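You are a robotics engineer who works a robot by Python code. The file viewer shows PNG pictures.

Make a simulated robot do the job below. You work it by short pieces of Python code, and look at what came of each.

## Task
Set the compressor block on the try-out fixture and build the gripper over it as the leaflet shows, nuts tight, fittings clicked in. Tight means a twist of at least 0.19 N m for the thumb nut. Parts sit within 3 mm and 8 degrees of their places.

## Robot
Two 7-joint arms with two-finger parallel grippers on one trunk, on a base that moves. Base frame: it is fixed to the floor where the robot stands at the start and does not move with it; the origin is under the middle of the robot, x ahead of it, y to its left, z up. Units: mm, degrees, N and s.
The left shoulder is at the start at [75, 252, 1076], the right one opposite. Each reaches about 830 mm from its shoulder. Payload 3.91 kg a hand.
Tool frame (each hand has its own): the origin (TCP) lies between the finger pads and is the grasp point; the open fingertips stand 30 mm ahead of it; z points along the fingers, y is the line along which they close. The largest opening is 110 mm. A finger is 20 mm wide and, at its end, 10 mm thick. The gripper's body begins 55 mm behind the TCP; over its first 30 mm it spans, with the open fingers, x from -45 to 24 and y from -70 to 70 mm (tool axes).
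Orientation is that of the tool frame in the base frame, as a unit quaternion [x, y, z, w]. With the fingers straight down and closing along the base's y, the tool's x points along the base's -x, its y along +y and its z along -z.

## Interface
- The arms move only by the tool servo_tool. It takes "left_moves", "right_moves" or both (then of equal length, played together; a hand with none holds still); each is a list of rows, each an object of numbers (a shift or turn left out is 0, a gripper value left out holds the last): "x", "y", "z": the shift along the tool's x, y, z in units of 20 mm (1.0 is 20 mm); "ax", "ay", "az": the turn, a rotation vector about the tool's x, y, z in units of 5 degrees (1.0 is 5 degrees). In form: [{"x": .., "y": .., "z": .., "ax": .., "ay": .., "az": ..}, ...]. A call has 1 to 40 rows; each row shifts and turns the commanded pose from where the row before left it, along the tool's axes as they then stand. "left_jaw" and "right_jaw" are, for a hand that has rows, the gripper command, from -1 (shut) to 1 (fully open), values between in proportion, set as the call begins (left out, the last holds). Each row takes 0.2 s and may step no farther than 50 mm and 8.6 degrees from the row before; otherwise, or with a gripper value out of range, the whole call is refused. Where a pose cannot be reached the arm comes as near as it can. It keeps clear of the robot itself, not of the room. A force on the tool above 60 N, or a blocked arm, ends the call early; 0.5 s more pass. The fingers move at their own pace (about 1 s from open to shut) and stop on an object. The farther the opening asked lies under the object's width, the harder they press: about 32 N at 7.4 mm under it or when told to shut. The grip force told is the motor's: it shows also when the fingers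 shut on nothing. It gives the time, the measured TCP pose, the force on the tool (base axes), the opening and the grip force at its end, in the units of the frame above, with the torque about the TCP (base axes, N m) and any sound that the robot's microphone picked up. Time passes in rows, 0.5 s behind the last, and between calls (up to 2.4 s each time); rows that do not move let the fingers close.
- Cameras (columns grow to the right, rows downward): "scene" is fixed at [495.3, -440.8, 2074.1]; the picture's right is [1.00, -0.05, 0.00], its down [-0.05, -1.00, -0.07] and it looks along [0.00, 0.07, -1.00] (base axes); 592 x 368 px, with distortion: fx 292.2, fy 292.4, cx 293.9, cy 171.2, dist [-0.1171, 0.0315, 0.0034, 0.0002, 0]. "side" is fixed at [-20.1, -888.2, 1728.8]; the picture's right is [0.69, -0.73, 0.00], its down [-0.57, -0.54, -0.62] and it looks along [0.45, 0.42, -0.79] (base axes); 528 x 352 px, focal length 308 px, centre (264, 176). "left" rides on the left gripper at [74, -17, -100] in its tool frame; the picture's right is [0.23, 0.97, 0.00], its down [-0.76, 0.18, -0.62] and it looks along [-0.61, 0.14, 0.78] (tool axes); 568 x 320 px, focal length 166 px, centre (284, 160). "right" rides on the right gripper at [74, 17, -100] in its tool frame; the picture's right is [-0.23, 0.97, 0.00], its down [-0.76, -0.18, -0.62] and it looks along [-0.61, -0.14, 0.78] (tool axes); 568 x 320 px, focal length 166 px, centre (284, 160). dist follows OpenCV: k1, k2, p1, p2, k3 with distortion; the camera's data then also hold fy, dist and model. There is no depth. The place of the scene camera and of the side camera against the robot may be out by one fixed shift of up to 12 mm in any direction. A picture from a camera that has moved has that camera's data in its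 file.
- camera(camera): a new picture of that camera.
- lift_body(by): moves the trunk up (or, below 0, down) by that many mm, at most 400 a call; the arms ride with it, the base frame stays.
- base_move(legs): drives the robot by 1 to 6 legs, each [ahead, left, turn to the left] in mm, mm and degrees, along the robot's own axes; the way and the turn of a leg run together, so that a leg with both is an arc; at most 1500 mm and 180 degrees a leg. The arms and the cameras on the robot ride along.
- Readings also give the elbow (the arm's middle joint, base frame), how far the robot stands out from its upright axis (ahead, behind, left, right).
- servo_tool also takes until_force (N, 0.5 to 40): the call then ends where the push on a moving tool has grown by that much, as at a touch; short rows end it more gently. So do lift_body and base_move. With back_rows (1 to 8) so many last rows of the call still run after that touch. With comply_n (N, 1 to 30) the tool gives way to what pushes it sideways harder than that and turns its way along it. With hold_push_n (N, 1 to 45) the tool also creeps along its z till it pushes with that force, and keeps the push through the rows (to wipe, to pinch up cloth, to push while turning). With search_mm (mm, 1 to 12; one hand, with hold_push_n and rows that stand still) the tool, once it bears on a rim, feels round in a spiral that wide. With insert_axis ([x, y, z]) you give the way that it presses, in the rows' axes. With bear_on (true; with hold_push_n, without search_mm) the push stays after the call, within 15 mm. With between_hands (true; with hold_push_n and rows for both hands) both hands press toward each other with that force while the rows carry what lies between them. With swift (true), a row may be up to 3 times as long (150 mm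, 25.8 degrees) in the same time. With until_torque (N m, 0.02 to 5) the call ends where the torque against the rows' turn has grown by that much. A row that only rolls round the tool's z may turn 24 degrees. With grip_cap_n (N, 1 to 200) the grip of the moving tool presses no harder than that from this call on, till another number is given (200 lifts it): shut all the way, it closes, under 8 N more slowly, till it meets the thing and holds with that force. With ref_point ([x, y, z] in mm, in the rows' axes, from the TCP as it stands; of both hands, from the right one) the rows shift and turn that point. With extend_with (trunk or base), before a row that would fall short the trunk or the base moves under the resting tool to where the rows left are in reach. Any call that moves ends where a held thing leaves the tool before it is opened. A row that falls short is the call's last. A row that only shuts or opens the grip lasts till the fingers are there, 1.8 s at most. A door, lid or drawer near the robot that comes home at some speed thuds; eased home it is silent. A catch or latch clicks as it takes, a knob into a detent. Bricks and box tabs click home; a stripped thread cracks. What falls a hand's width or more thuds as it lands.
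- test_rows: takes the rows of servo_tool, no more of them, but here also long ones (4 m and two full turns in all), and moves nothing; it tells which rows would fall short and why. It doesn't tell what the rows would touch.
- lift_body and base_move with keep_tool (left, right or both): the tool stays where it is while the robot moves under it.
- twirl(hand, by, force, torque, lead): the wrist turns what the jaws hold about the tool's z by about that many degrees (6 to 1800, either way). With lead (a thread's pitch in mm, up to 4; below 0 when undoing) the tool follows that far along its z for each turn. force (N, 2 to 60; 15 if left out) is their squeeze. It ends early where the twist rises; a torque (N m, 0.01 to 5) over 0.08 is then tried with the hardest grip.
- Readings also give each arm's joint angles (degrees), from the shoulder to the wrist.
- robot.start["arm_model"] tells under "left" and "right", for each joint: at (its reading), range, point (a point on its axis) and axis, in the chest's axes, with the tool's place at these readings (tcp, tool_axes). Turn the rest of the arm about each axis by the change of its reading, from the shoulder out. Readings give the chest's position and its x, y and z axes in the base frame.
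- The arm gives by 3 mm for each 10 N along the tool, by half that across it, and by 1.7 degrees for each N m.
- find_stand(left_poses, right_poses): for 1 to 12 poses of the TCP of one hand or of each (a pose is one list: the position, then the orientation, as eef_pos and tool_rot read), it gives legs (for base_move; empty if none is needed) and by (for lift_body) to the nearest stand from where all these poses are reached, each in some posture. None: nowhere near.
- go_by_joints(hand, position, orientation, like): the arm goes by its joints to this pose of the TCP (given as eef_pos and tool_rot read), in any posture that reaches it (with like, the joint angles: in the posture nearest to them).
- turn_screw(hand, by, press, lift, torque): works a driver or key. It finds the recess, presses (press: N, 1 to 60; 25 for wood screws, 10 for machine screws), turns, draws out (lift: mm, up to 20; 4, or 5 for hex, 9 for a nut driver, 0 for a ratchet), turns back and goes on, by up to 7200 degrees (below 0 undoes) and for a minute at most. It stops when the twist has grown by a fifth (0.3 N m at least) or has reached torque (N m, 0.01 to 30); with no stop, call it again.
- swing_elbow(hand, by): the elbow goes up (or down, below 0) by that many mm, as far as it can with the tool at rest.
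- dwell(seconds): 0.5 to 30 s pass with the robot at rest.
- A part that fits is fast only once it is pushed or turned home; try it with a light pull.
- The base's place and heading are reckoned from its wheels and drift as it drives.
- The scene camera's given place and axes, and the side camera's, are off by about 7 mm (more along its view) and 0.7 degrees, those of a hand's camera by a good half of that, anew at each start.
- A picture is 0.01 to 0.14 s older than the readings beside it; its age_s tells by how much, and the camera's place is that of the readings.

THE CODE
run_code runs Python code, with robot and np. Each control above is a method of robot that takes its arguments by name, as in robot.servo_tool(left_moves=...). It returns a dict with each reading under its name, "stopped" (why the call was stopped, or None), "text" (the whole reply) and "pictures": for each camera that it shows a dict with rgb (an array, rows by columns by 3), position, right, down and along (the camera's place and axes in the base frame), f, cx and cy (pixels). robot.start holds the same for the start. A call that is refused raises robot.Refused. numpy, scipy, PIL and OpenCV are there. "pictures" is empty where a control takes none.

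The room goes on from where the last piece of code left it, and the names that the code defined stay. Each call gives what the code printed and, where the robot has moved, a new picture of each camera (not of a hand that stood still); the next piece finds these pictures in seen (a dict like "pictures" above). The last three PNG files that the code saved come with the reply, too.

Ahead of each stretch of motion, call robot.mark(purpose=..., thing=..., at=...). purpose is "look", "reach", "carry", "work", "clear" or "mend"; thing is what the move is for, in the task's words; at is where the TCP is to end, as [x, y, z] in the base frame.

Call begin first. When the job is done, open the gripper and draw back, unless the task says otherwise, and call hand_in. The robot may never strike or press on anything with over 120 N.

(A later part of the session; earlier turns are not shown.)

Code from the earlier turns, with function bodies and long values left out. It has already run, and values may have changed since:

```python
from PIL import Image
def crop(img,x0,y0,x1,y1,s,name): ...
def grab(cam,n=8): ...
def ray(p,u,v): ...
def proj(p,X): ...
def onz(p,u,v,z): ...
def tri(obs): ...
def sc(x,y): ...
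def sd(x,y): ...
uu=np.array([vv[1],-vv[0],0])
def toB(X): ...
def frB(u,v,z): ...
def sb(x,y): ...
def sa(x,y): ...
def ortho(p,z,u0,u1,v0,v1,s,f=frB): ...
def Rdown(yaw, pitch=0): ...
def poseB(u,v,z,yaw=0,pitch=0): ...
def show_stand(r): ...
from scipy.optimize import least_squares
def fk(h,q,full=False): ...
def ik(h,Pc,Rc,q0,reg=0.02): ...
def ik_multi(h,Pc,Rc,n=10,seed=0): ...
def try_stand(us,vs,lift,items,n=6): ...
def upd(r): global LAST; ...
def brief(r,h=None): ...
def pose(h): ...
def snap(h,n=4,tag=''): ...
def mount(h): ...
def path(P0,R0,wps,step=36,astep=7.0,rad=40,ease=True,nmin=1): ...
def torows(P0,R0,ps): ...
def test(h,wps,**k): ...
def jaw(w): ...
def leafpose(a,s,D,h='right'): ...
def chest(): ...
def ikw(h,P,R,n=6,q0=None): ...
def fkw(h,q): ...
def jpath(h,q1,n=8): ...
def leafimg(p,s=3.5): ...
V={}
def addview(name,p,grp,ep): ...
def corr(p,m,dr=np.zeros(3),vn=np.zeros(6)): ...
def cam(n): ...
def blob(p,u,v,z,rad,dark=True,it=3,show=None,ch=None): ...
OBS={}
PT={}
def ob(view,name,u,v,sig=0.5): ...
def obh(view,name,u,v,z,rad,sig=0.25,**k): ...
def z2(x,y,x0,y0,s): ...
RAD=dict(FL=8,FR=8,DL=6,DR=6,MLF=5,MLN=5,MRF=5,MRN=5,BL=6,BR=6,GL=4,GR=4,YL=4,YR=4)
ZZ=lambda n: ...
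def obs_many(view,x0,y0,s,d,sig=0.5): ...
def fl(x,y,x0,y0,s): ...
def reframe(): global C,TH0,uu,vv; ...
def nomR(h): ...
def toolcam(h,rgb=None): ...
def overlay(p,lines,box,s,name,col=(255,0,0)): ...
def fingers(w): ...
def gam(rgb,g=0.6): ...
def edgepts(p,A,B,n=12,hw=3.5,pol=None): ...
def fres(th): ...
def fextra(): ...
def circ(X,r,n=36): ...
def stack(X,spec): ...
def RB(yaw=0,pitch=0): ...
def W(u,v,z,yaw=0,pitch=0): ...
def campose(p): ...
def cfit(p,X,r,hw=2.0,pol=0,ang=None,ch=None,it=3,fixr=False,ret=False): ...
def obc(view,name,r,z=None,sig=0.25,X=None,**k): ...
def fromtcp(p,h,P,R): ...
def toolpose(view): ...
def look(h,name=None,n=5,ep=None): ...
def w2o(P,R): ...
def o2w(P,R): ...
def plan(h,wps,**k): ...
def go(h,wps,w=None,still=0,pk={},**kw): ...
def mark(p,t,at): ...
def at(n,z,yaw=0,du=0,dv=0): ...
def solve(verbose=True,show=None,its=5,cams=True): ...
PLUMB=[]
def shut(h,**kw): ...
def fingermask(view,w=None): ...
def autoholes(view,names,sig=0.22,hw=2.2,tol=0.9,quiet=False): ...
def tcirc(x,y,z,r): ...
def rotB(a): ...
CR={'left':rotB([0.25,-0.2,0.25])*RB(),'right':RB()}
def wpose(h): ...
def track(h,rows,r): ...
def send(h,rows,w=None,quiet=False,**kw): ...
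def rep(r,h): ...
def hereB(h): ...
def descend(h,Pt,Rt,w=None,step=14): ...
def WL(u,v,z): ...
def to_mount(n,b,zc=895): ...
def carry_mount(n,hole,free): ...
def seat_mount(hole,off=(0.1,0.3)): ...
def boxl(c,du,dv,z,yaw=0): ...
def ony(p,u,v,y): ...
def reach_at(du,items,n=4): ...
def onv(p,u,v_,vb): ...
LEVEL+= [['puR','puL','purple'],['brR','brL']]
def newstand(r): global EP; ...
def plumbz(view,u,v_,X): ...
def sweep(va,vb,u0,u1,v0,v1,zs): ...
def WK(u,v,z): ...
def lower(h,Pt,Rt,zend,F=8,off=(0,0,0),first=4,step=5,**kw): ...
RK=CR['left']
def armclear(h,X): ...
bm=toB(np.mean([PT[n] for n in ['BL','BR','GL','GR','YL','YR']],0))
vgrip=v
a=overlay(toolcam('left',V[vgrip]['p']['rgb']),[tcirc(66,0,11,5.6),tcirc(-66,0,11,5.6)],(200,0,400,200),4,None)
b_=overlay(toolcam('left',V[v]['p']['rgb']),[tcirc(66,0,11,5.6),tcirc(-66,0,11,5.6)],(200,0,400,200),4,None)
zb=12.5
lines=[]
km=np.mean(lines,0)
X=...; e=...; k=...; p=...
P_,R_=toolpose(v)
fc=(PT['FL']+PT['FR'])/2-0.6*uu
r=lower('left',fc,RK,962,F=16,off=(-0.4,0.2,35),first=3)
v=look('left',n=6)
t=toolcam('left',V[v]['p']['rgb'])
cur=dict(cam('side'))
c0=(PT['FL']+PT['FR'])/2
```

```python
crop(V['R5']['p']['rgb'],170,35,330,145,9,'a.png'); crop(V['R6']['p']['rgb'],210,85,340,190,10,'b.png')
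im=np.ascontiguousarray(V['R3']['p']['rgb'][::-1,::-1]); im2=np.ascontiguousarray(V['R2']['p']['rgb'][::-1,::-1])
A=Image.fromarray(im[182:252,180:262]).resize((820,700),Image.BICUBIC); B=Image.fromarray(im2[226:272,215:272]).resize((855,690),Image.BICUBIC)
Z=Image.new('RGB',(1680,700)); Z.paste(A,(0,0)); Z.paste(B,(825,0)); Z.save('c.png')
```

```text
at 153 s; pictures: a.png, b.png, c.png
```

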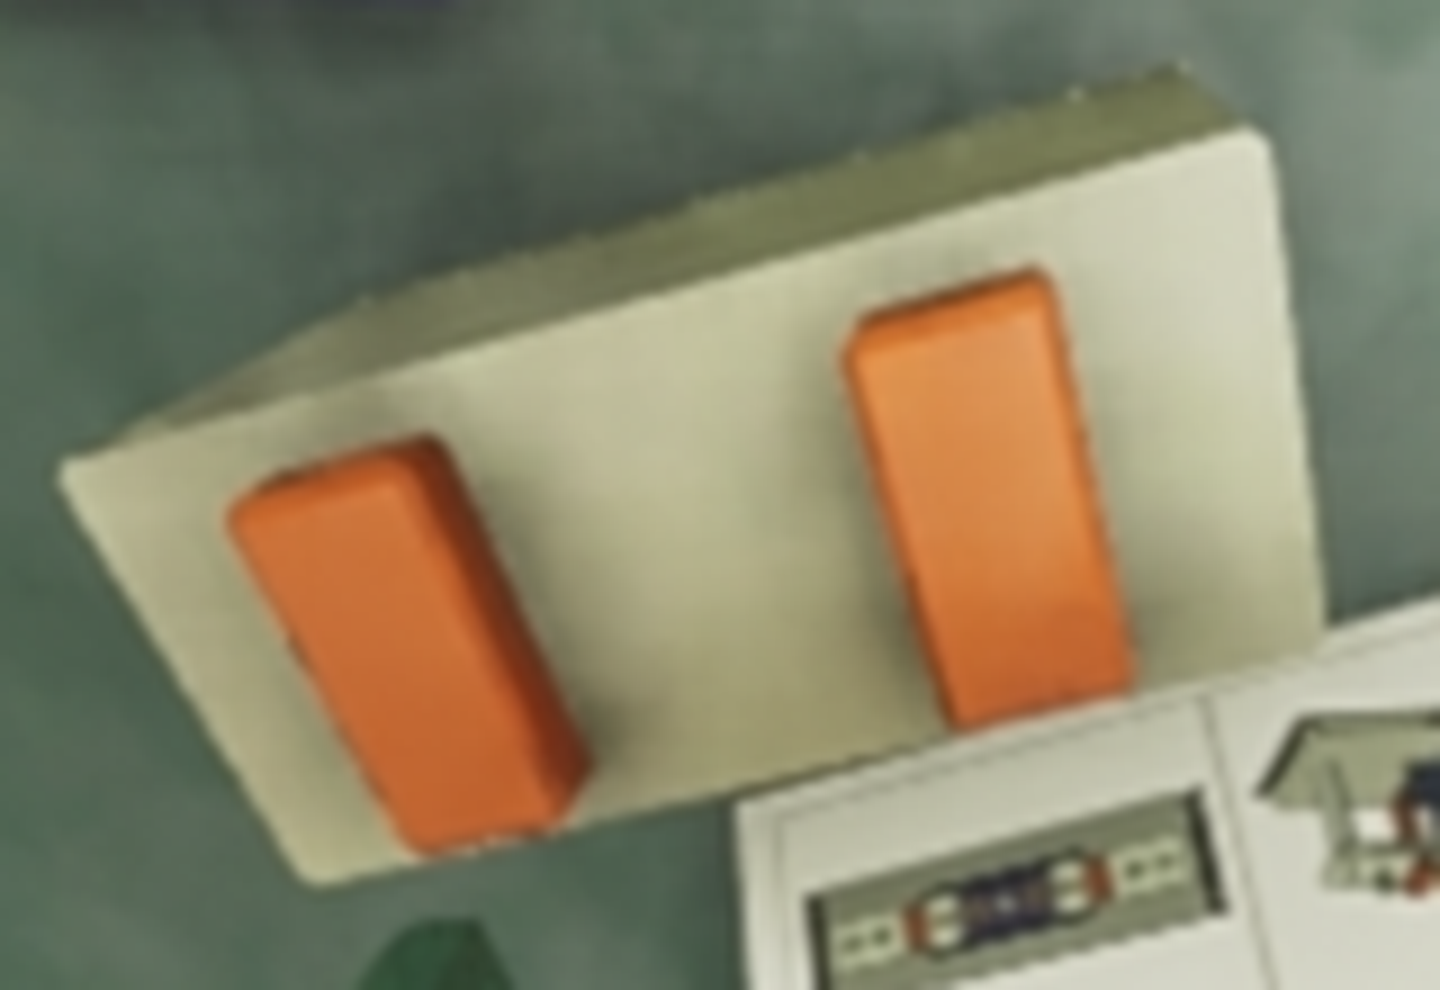

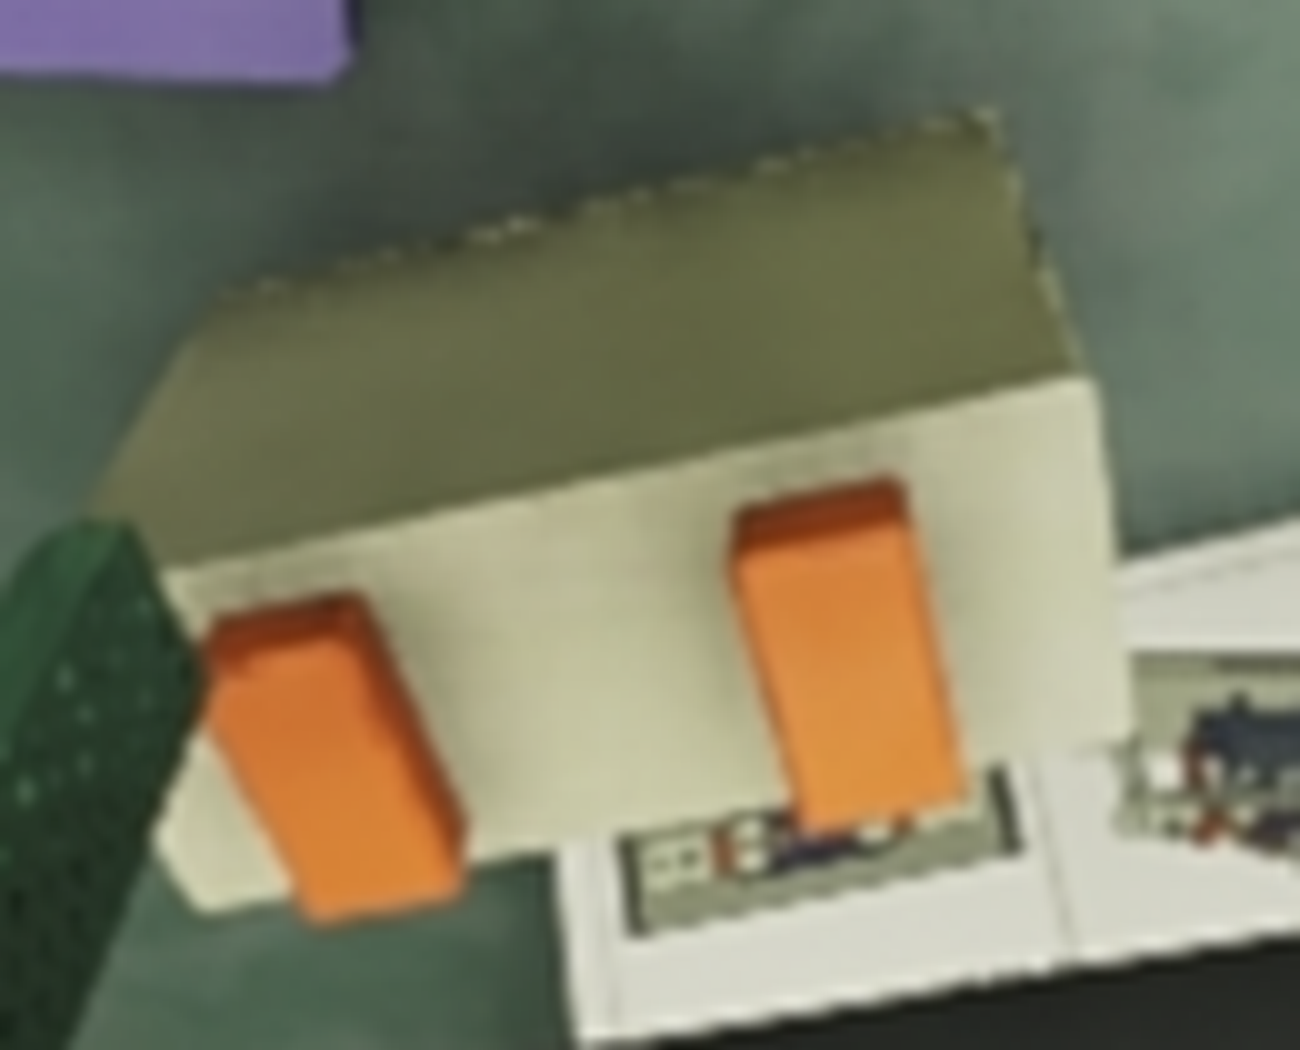

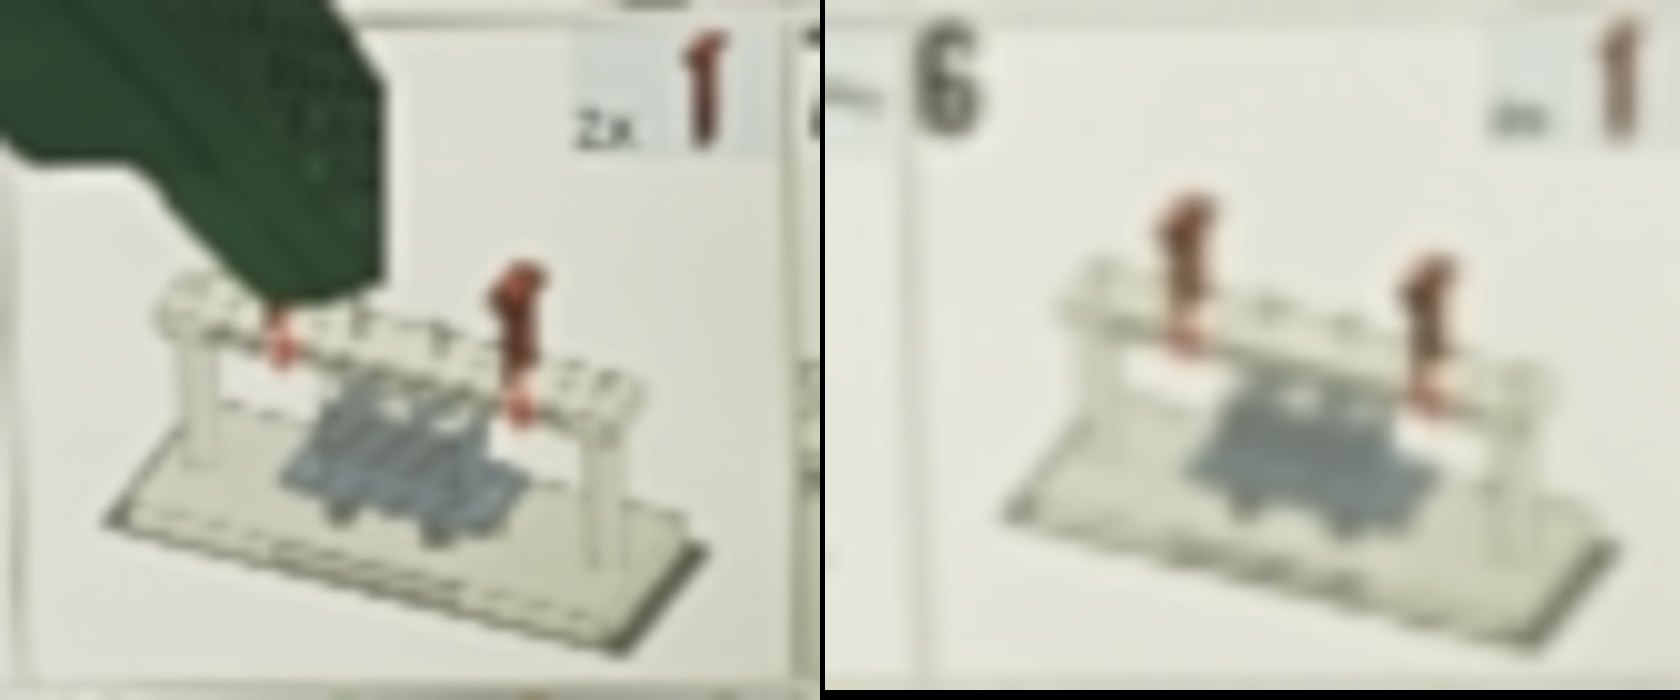

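```python
obs_many('R5',170,35,9,dict(hjNL=(1268,121),hjNR=(54,468),hjFR=(304,892),j1NL=(1055,303),j1NR=(848,358),j1FR=(955,732),j1FL=(1128,690),j2NL=(415,478),j2NR=(226,527),j2FR=(417,860),j2FL=(560,826)),sig=0.4)
obs_many('R6',210,85,10,dict(hjNL=(1096,371),hjFR=(197,915),hjFL=(1134,740),j1NL=(912,523),j1NR=(733,562),j1FR=(803,836),j1FL=(965,800),j2NL=(348,645),j2FR=(310,927),j2FL=(455,893)),sig=0.4)
LEVEL+=[['hjNL','hjNR','hjFR','hjFL'],['j1NL','j1NR','j1FR','j1FL','j2NL','j2NR','j2FR','j2FL']]
for n in ['hjNR','hjFL','j2NR']: PT[n]=onz(cam('R5' if n!='hjFL' else 'R6'),*OBS[('R5' if n!='hjFL' else 'R6',n)][:2],890)
solve(show=['hjNL','hjNR','hjFR','hjFL','j1NL','j1NR','j1FR','j1FL','j2NL','j2NR','j2FR','j2FL'],cams=False)
for xy in [(1152,37),(1192,28),(1146,167),(1112,173)]: print(toB(onz(cam('R5'),*z2(*xy,150,0,3.7),821.1)).round(1))
for xy in [(536,17),(781,91),(388,861),(524,884),(517,908),(383,887)]: print(toB(onz(cam('L35'),*z2(*xy,180,0,5),821.1)).round(1))
# studs
for nm,obs in [('sL',[(cam('L35'),*z2(572,486,180,0,5)),(cam('L36'),*z2(385,523,200,0,4))]),]:
    pass
L_=[]
for vv_ in (33,-31): L_+=stack(frB(200.1,vv_,0),[(821.1,3),(851,3)])
overlay(cam('R6'),L_,(460,55,568,110),12,'a.png'); overlay(cam('R5'),L_,(490,0,568,40),14,'b.png')
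```

```text
drift {0: array([-1.61,  9.89,  0.87]), 2: array([ 1.14, -0.74, -0.02]), 3: array([ 0.32, -1.43, -0.2 ])} chi2 264.2 dof 581 last view L37 [ 0.12 -0.04  0.1  -0.01 -0.01  0.  ]
hjFL [ 232.5 -298.7  894.7] [1.7 0.8 2.1]
hjFR [ 233.3 -459.2  894.7] [1.1 1.8 2.1]
hjNL [ 168.2 -298.   894.7] [0.8 0.5 2.1]
hjNR [ 168.7 -457.8  894.7] [0.9 1.6 2.1]
j1FL [ 225.5 -326.3  909.1] [1.1 0.6 1.7]
j1FR [ 226.  -350.8  909.1] [1.1 0.8 1.7]
j1NL [ 177.9 -325.7  909. ] [0.8 0.6 1.7]
j1NR [ 177.9 -350.4  909. ] [0.8 0.7 1.7]
j2FL [ 226.1 -408.3  909.1] [1.  1.2 1.7]
j2FR [ 226.7 -431.7  909.1] [1.  1.4 1.7]
j2NL [ 178.3 -406.1  909. ] [0.8 1.  1.7]
j2NR [ 178.2 -431.8  909.1] [0.9 1.3 1.7]
[ 180.6 -100.8  821.1]
[181.2 -88.7 821.1]
[221.  -88.  821.1]
[220.1 -99.7 821.1]
[180.4  90.6 821.1]
[220.5  90.9 821.1]
[179.9 -89.3 821.1]
[219.7 -89.3 821.1]
[219.9 -99.5 821.1]
[179.8 -99.9 821.1]
at 153 s; pictures: a.png, b.png
```

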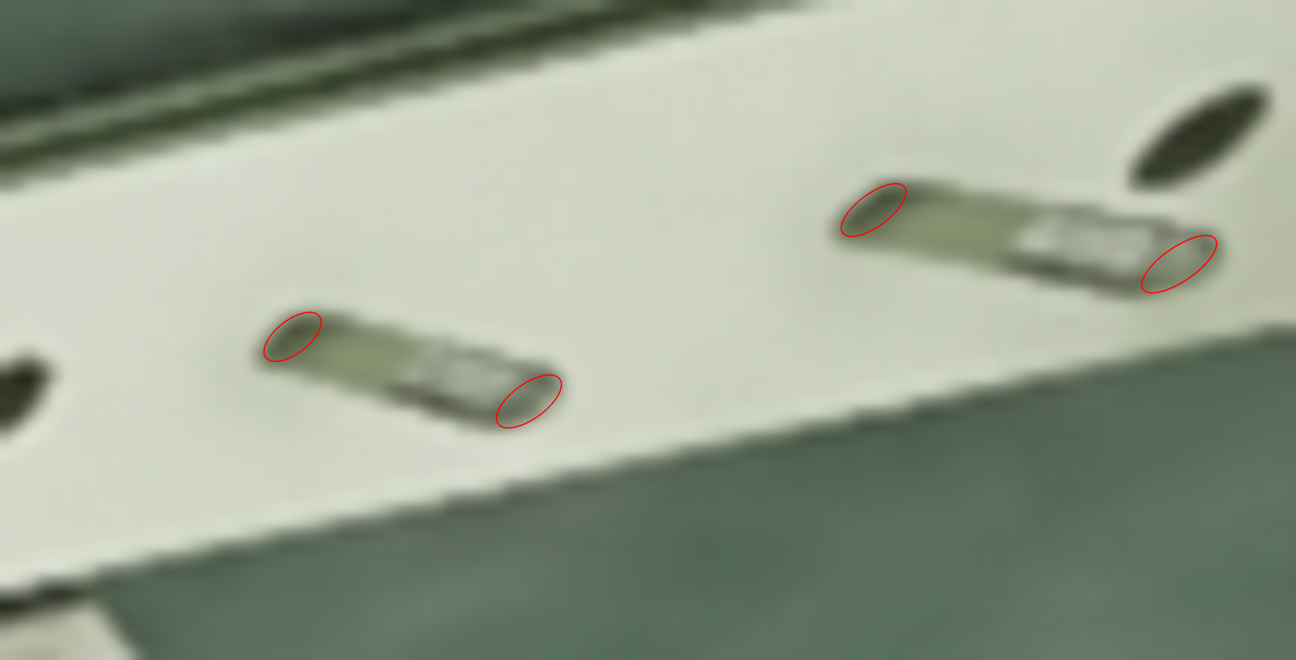

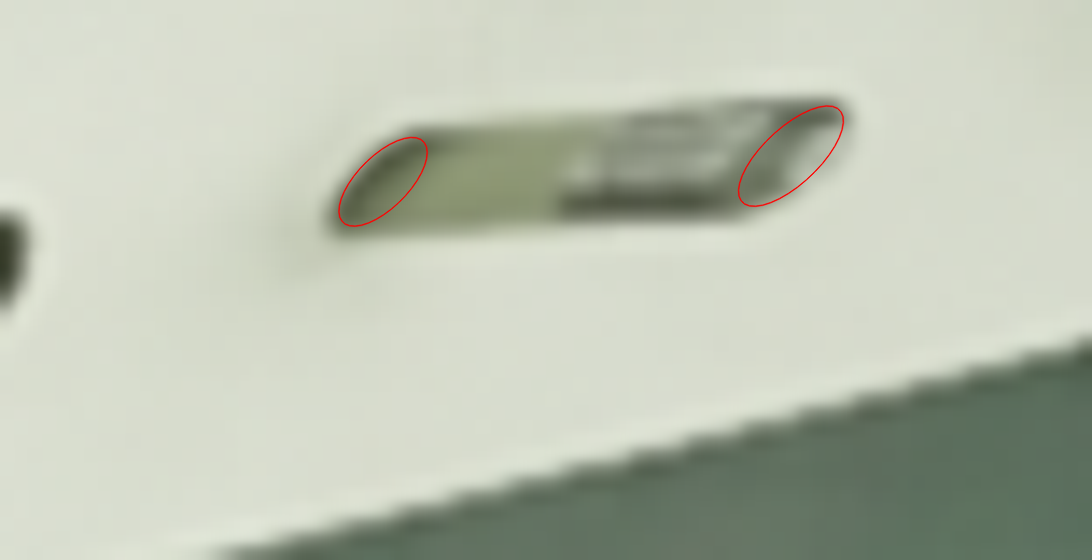

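```python
def send2(L,Rr,wl=None,wr=None,**kw):
    n=max(len(L),len(Rr)); L=[x or dict(x=0.0) for x in L+[{}]*(n-len(L))]; Rr=[x or dict(x=0.0) for x in Rr+[{}]*(n-len(Rr))]; a=dict(left_moves=L,right_moves=Rr)
    if wl is not None: a['left_jaw']=jaw(wl)
    if wr is not None: a['right_jaw']=jaw(wr)
    r=robot.servo_tool(**a,**kw); upd(r); track('left',L,r); track('right',Rr,r); rep(r,'left'); rep(r,'right'); return r
b=hereB('left'); mark('clear','beam',frB(b[0],b[1],1040))
send('left',[{}],w=74)
CR['right']=o2w(*pose('right'))[1]; print(np.degrees((CR['right']*RB().inv()).as_rotvec()))
J1=np.mean([PT['j1'+k] for k in['NL','NR','FL','FR']],0); J2=np.mean([PT['j2'+k] for k in['NL','NR','FL','FR']],0); j1=toB(J1); nl=toB(PT['nutL'])
b=hereB('left')
L=plan('left',[WK(b[0],b[1],1045),WK(45,270,1040),WK(nl[0],nl[1],960),WK(nl[0],nl[1],872)],rad=35,step=38)
Rr=plan('right',[W(j1[0],j1[1],985),W(j1[0],j1[1],955)],step=14,rad=20)
mark('reach','orange jaw',frB(j1[0],j1[1],928))
send2(L,[{}]*(len(L)-len(Rr))+Rr,wr=46)
vl=look('left',n=5); vr=look('right',n=6)
obc(vl,'nutL',12.7,ch=[1,0,-1],hw=3,sig=0.3)
overlay(cam(vr),[boxl(J1,50,26,909),boxl(J1,50,26,894.7),boxl(J2,50,26,909),[PT[n] for n in['hjNL','hjNR','hjFR','hjFL','hjNL']]],(150,40,380,180),6,'a.png')
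overlay(cam(vl),stack(PT['nutL'],[(806.7,12.7),(796,12.7),(785.8,9)]),(240,70,330,160),10,'b.png'); print(vl,vr)
```

```text
t153.2 left B[ -1.9   0.7 973.2] rot[  0.   -0.1 -90.3] F[ 0.6  0.5 -0.5] T[ 0.02  0.02 -0.03] w73.6 g0.1 q[104  17 -86 116  84 -95   8] elb[  12.  312. 1142.] stop:
[-0.32039087  0.16964916 -0.35872087]
t157.1 left B[ 78.4 369.8 874.6] rot[ -0.1  -0.1 -90.3] F[-0.4  0.2 -0.9] T[0.02 0.01 0.02] w73.6 g0.1 q[ 88  69 -81 107  78 -80 -51] elb[-174.  538. 1125.] stop:
t157.1 right B[ 201.6 -338.9  954.9] rot[-0.2 -0.2  0.1] F[-0.3  0.1  0.4] T[ 0.03 -0.01  0.01] w46.4 g0.1 q[106  48 -88  83  86 -88  35] elb[ -65. -490. 1160.] stop:
L39 nutL shift [0.47 0.71] r 12.84 e 0.09
L39 R7
at 157 s; pictures: scene, right, left, side, a.png, b.png
```

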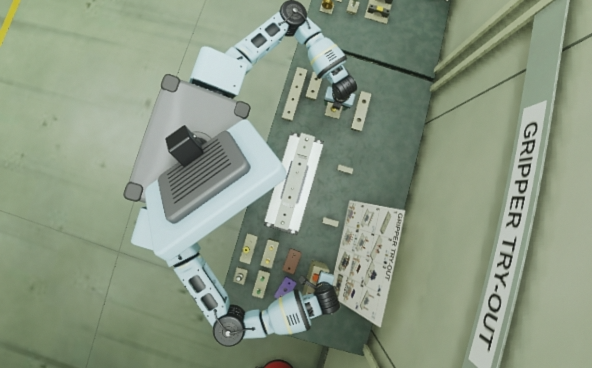

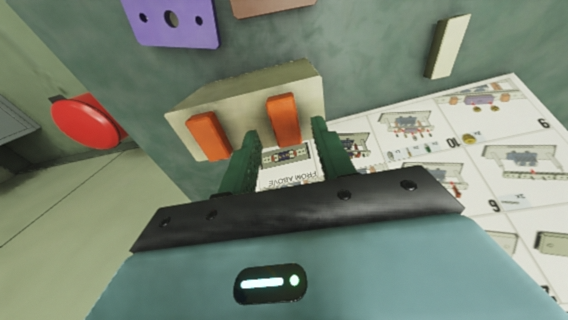

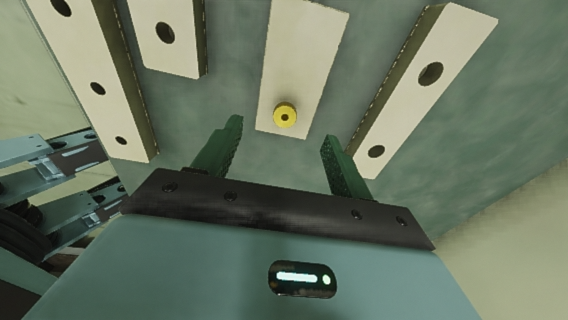

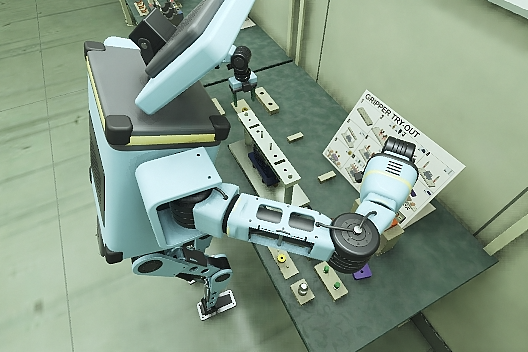

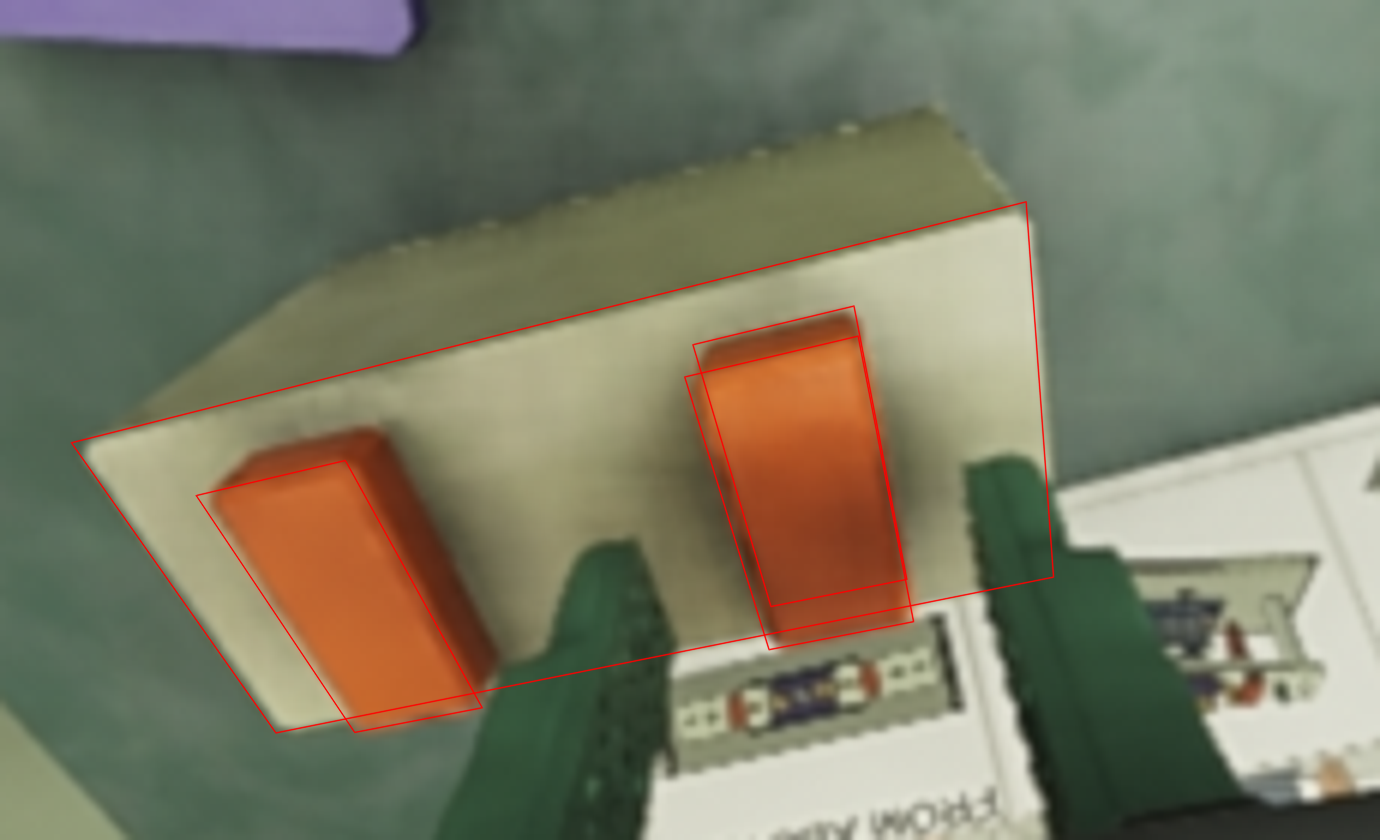

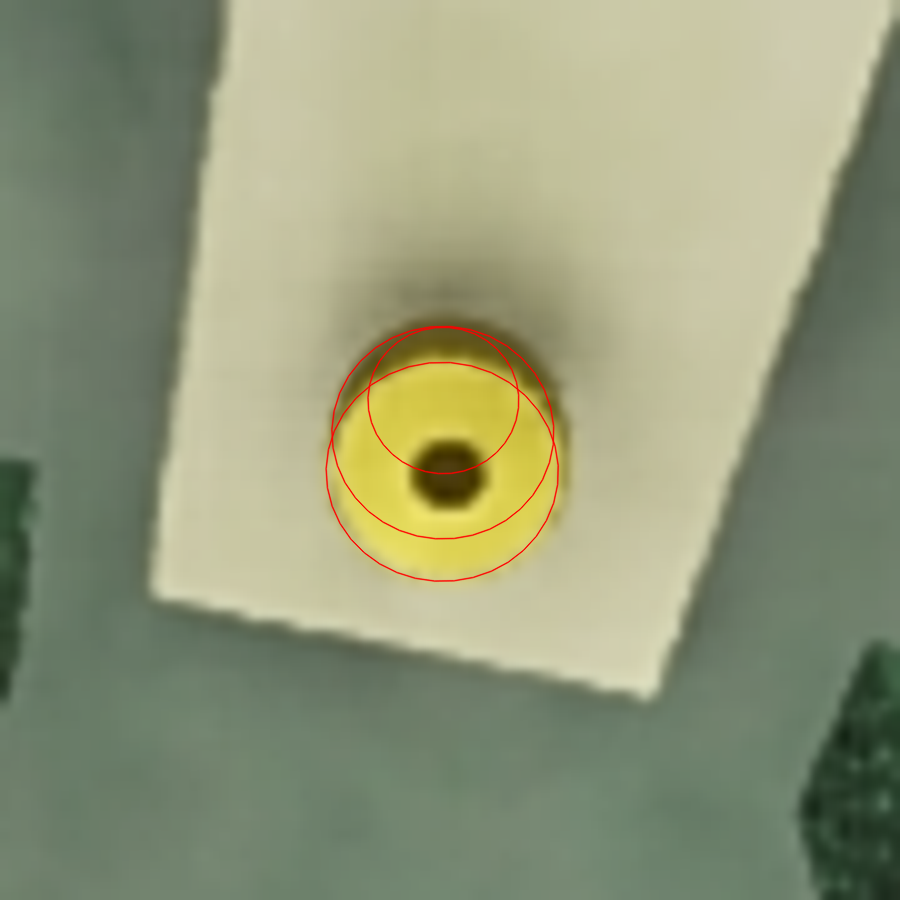

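```python
obs_many(vr,150,40,6,dict(hjNL=(1031,206),hjNR=(79,447),hjFR=(283,736),j1NL=(860,352),j1NR=(697,390),j1FR=(777,648),j1FL=(912,621),j2NL=(358,473),j2NR=(208,502),j2FR=(358,731),j2FL=(483,706)),sig=0.45)
RAD.update(puL=4,puR=4,purple=7,brL=4,brR=4); autoholes(vr,['puL','puR'],hw=3,tol=1.5)
obs_many(vl,240,70,10,dict(hnNR=(148,595),hnFR=(655,702),nutL=(449,474)),sig=0.3)
solve(show=['hjNL','hjFR','j1NL','j1NR','j1FR','j1FL','j2NL','j2FR','puL','puR','nutL','hnNR'],cams=True)
J1=np.mean([PT['j1'+k] for k in['NL','NR','FL','FR']],0); J2=np.mean([PT['j2'+k] for k in['NL','NR','FL','FR']],0); j1=toB(J1); print(j1,toB(J2),hereB('right'))
RR=CR['right']
def WR(u,v,z): return (frB(u,v,z),RR)
for yaw in(0,):
    test('right',[WR(j1[0],j1[1],927),WR(j1[0],j1[1],1065),WR(110,-150,1125),WR(70,80,1125),WR(0,97,1125),WR(0,97,995)],step=60,astep=20)
```

```text
R7 puL d[1.5 0.7] r4.0 e0.04; puR d[1.4 1. ] r4.0 e0.07
left [ 0.74  1.69 -2.26  0.05 -0.25 -0.06] +- [0.17 0.4  0.67 0.06 0.04 0.04]
right [-1.41  2.15  1.62 -0.03  0.31  0.33] +- [0.21 0.42 0.68 0.1  0.07 0.05]
drift {0: array([-1.61,  9.92,  0.86]), 2: array([ 1.08, -0.89, -0.  ]), 3: array([ 0.06, -1.49, -0.21])} chi2 275.7 dof 613 last view R7 [-0.68 -0.14  0.07 -0.02  0.04 -0.02]
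hjFR [ 233.6 -459.4  894.3] [1.  1.6 1.8]
hjNL [ 168.2 -297.9  894.3] [0.8 0.4 1.8]
hnNR [ 45.9 335.7 785.9] [0.5 0.4 0.9]
j1FL [ 225.8 -326.2  908.8] [1.  0.6 1.5]
j1FR [ 226.1 -350.7  908.8] [1.  0.7 1.5]
j1NL [ 178.1 -325.9  908.7] [0.8 0.5 1.5]
j1NR [ 178.1 -350.6  908.7] [0.8 0.6 1.5]
j2FR [ 226.7 -432.2  908.8] [0.9 1.2 1.5]
j2NL [ 178.6 -406.3  908.7] [0.8 0.9 1.5]
nutL [ 78.  369.6 806.7] [0.5 0.4 0.9]
puL [ 100.8 -419.2  799.1] [0.7 0.6 1.3]
puR [  83.8 -481.2  799.1] [0.7 0.7 1.3]
[ 202.01360799 -338.34503141  908.75433822] [ 202.45535013 -419.62578949  908.75562264] [ 200.85489984 -338.45662805  955.67111234]
16 rows: every row is in reach
at 157 s; pictures: scene, side
```

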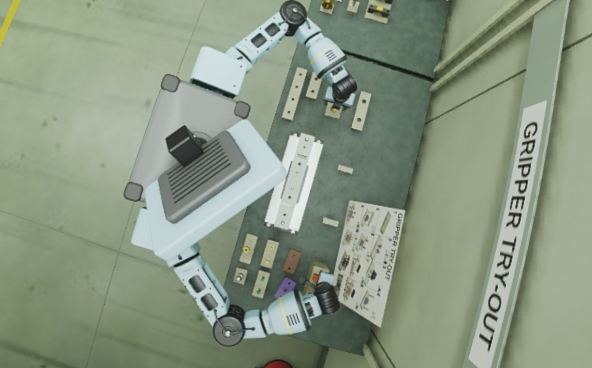

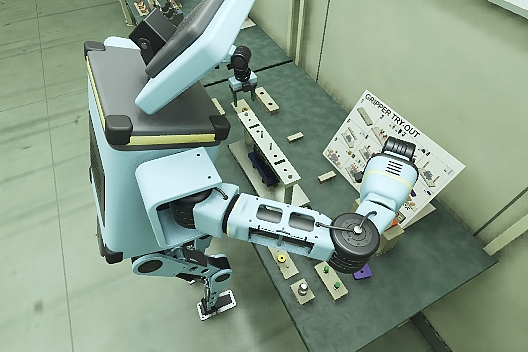

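```python
descend('right',frB(j1[0],j1[1],927),RR)
r=shut('right'); assert 21<r['right_width']<28
fc=toB((PT['FL']+PT['FR'])/2); mark('carry','orange jaw',frB(fc[0],fc[1]+96,994))
go('right',[WR(j1[0],j1[1],1095),WR(110,-150,1127),WR(70,70,1127),WR(fc[0],fc[1]+96,1125)],pk=dict(rad=30,step=34))
v=look('right',n=6); print(v,hereB('right'))
ZB=960.7
def slot(s,z=None): return boxl(frB(fc[0],fc[1]+s*96,0),40.5,12,ZB if z is None else z)
for n,dv,rad in [('iYL',66,5.6),('iYR',-66,5.6),('iGL',133.9,4.4),('iGR',-133.9,4.4)]: PT[n]=frB(fc[0],fc[1]+dv,ZB); RAD[n]=rad
overlay(cam(v),[slot(1),slot(-1),boxl(frB(*fc),56,370,ZB)]+[circ(PT[n],RAD[n]) for n in['iYL','iYR','iGL','iGR']],(130,30,420,200),5,'a.png')
```

```text
t158.2 right B[ 203.5 -339.4  927.7] rot[-0.2 -0.1  0.1] F[0.5 0.3 0.4] T[ 0.02 -0.02  0.04] w46.4 g0.1 q[103  47 -88  82  84 -85  35] elb[ -63. -489. 1147.] stop:
t159.0 right B[ 203.7 -339.5  927.9] rot[ 0.2  0.  -0. ] F[0.6 0.  1.2] T[-0.03 -0.02  0.  ] w25.6 g31.9 q[104  47 -90  82  86 -84  35] elb[ -62. -488. 1153.] stop:
t163.9 right B[  -1.4   99.8 1124.2] rot[-0.   0.1 -0. ] F[ 0.9  0.8 -1.7] T[ 0.01 -0.01  0.  ] w25.4 g31.9 q[126  -5 -82  90 104 -97  97] elb[   5. -208. 1273.] stop:
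R8 [  -1.34037224   99.02774156 1124.52940809]
at 164 s; pictures: scene, right, side, a.png
```

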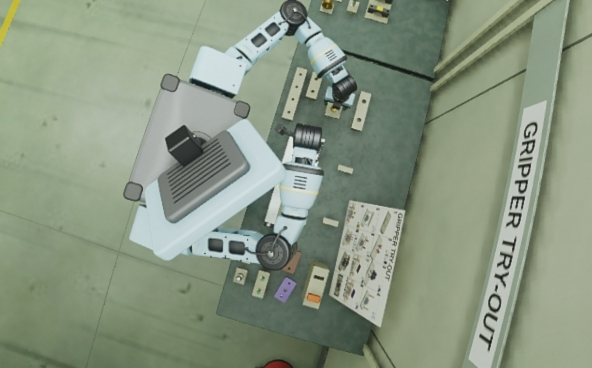

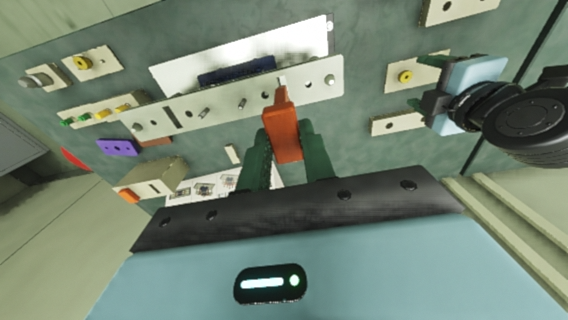

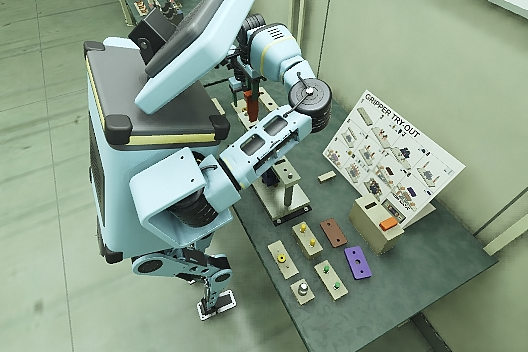

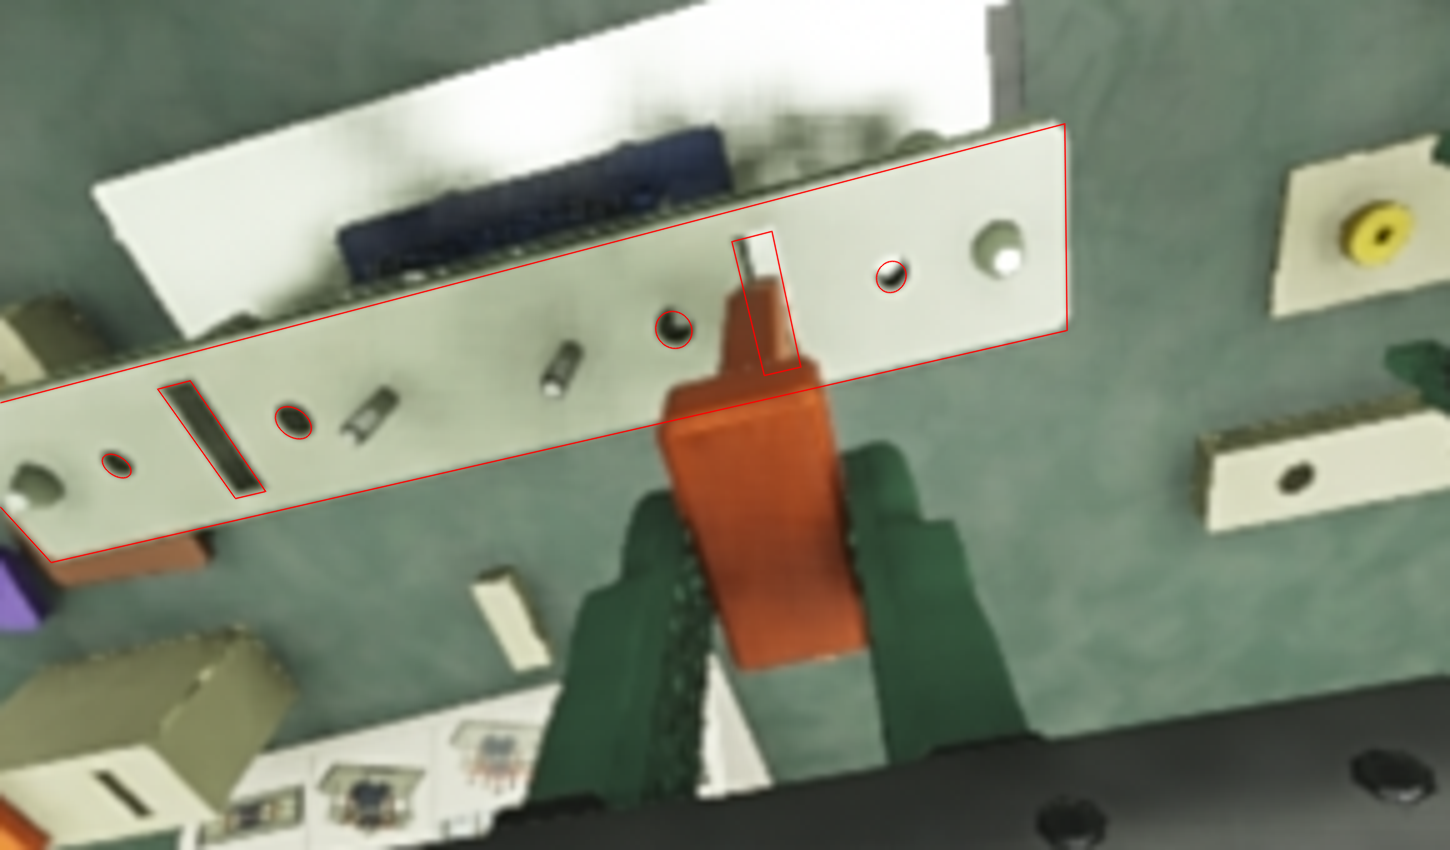

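```python
autoholes(v,['iYR','iGR'],hw=2.5,tol=1.2)
for n in ['iYL','iGL']: obc(v,n,RAD[n],hw=2,pol=0,sig=0.4)
obs_many(v,130,30,5,dict(fxNR=(90,189),nutL=(1383,236),hnNR=(1292,169),hnFR=(1271,319),tL=(1008,259),tR=(15,501),sL=(551,387)),sig=0.4)
PT['tL']=frB(fc[0],fc[1]+165,974); PT['tR']=frB(fc[0],fc[1]-165,974); PT['sL']=frB(fc[0],fc[1]+32,993)
LEVEL+=[['iYL','iYR','iGL','iGR'],['tL','tR']]; PLUMB+=[('FL','tL',0,0.6),('FR','tR',0,0.6)]
for n in['tL','tR','sL']: OBS.pop((v,n))
# the beam's holes keep their spacing: place the beam as one body
BEAM=dict(iYL=66,iYR=-66,iGL=133.85,iGR=-133.85)
def beamfit(view,extra=[]):
    p=cam(view); o=[(n,np.array(OBS[(view,n)][:2])) for n in BEAM if (view,n) in OBS]
    def f(x): return np.concatenate([proj(p,frB(x[0]+BEAM[n]*x[3],x[1]+BEAM[n],x[2]))[0]-px for n,px in o]+[[(x[2]-ZB)/8,x[3]/0.02]])
    s=least_squares(f,[fc[0],fc[1],ZB,0]); return s.x,np.abs(s.fun).max()
keepb={k:OBS.pop(k) for k in list(OBS) if k[1] in BEAM}
solve(show=[],cams=False); OBS.update(keepb); print(beamfit(v),hereB('right'))
for k in keepb: OBS.pop(k)
def tbox(x,y,z,dx,dy): return [(x+a*dx/2,y+b*dy/2,z) for a,b in[(1,1),(1,-1),(-1,-1),(-1,1),(1,1)]]
overlay(toolcam('right',gam(V[v]['p']['rgb'],0.8)),[tbox(1,0,19,50,26),tbox(1,0,33.5,50,26),tbox(1,0,133.5,38,10)],(250,65,320,175),10,'a.png')
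cur=dict(cam('side')); cur['rgb']=grab('side',8)['rgb']; P_,R_=toolpose(v)
overlay(cur,[P_+R_.apply(tbox(1,0,z,38,10)) for z in(33.5,133.5)],(232,65,275,130),14,'b.png',col=(0,0,255))
```

```text
R8 iYR d[-0.8  1. ] r5.4 e0.07; iGR d[-0.8  1.2] r4.2 e0.08
R8 iYL shift [-1.15  0.84] r 5.57 e 0.14
R8 iGL shift [1.05 0.94] r 2.36 e 0.28
drift {0: array([-1.56, 10.02,  0.87]), 2: array([ 1.08, -0.91, -0.01]), 3: array([ 0.01, -1.53, -0.22])} chi2 277.5 dof 621 last view R8 [-0.08 -0.24  0.2  -0.03  0.01 -0.03]
(array([  0.00885691,   1.24389538, 960.85627639,   0.00545476]), np.float64(0.6600305204962638)) [  -1.3468358    98.61444211 1124.74393522]
at 164 s; pictures: a.png, b.png
```

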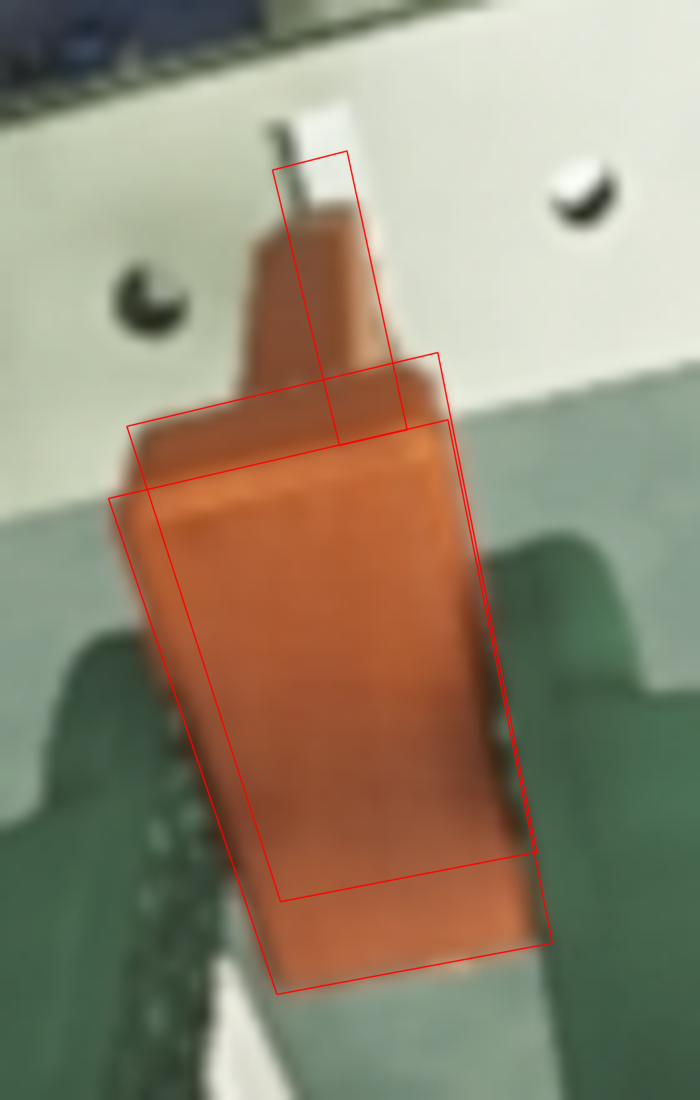

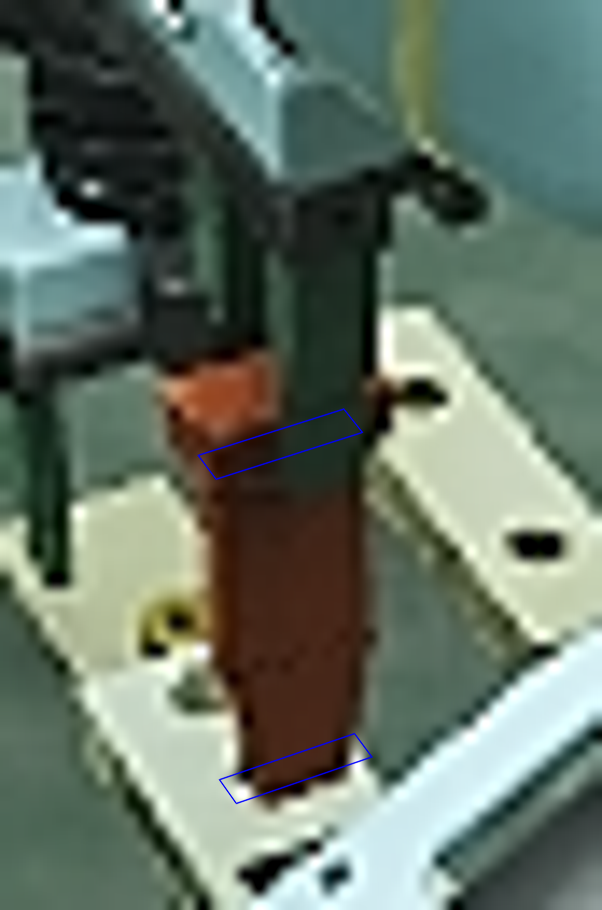

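```python
t=toolcam('right',gam(V[v]['p']['rgb'],0.8))
a=overlay(t,[tbox(1,0,98,38,10),[(20,-5,98),(20,-5,55)],[(20,5,98),(20,5,55)],tbox(1,0,133,26,10)],(262,68,302,112),20,None)
b_=overlay(dict(cam(v),rgb=t['rgb']),[boxl(frB(0.2,97.2,0),40.5,12,960.8)],(262,68,302,112),20,None)
Image.fromarray(np.hstack([a,b_])).save('a.png')
P_,R_=toolpose(v); print(R_.inv().apply(frB(0.2,97.2,960.8)-P_),np.degrees((R_*RB().inv()).as_rotvec()))
```

```text
[ -1.59472334  -0.79855722 163.94763313] [-0.19872862  0.08532762  0.03808022]
at 164 s; pictures: a.png
```

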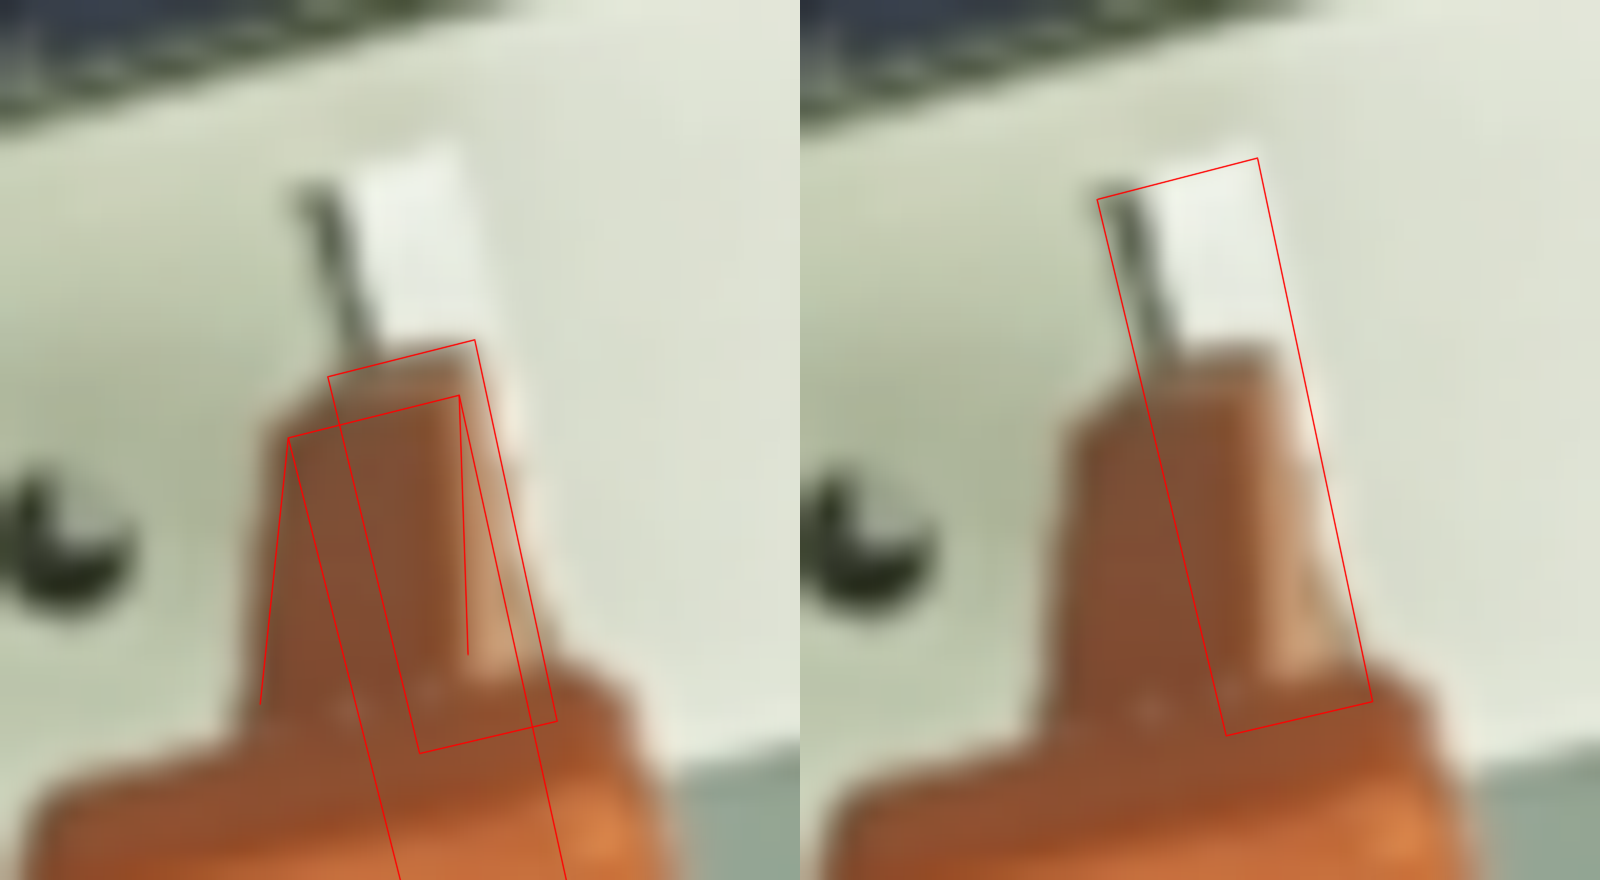

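```python
r=lower('right',frB(-0.1,97.0,960.8),RR,987,F=8,off=(0.4,-0.7,110),first=10,step=6)
v=look('right',n=6); autoholes(v,['iYR','iGR','iYL','iGL'],hw=2.5,tol=1.2); print(beamfit(v),hereB('right'))
for k in list(OBS):
    if k[1] in BEAM: OBS.pop(k)
overlay(cam(v),[boxl(frB(0,97,0),50,26,960.8),boxl(frB(0,97,0),50,26,975.3),slot(-1)],(100,60,420,220),4.5,'a.png')
```

```text
t170.0 right B[  1.4  99.  993.4] rot[-0.1 -0.1 -0. ] F[ 3.1  0.3 -1.9] T[ 0.   -0.14  0.03] w25.4 g32.2 q[115  -4 -93  94  93 -87  99] elb[  19. -208. 1199.] stop:stopped in row 24 (right hand): the force on the tool changed by as much as was asked; the
R9 iYR d[-1.6  1.2] r5.7 e0.06; iGR d[-1.6  1.4] r4.5 e0.16
(array([ -0.9903282 ,   1.96076603, 960.52961928,  -0.00016806]), np.float64(0.021297590363545282)) [  0.93026829  97.25413259 993.31923302]
at 170 s; pictures: scene, right, side, a.png
```

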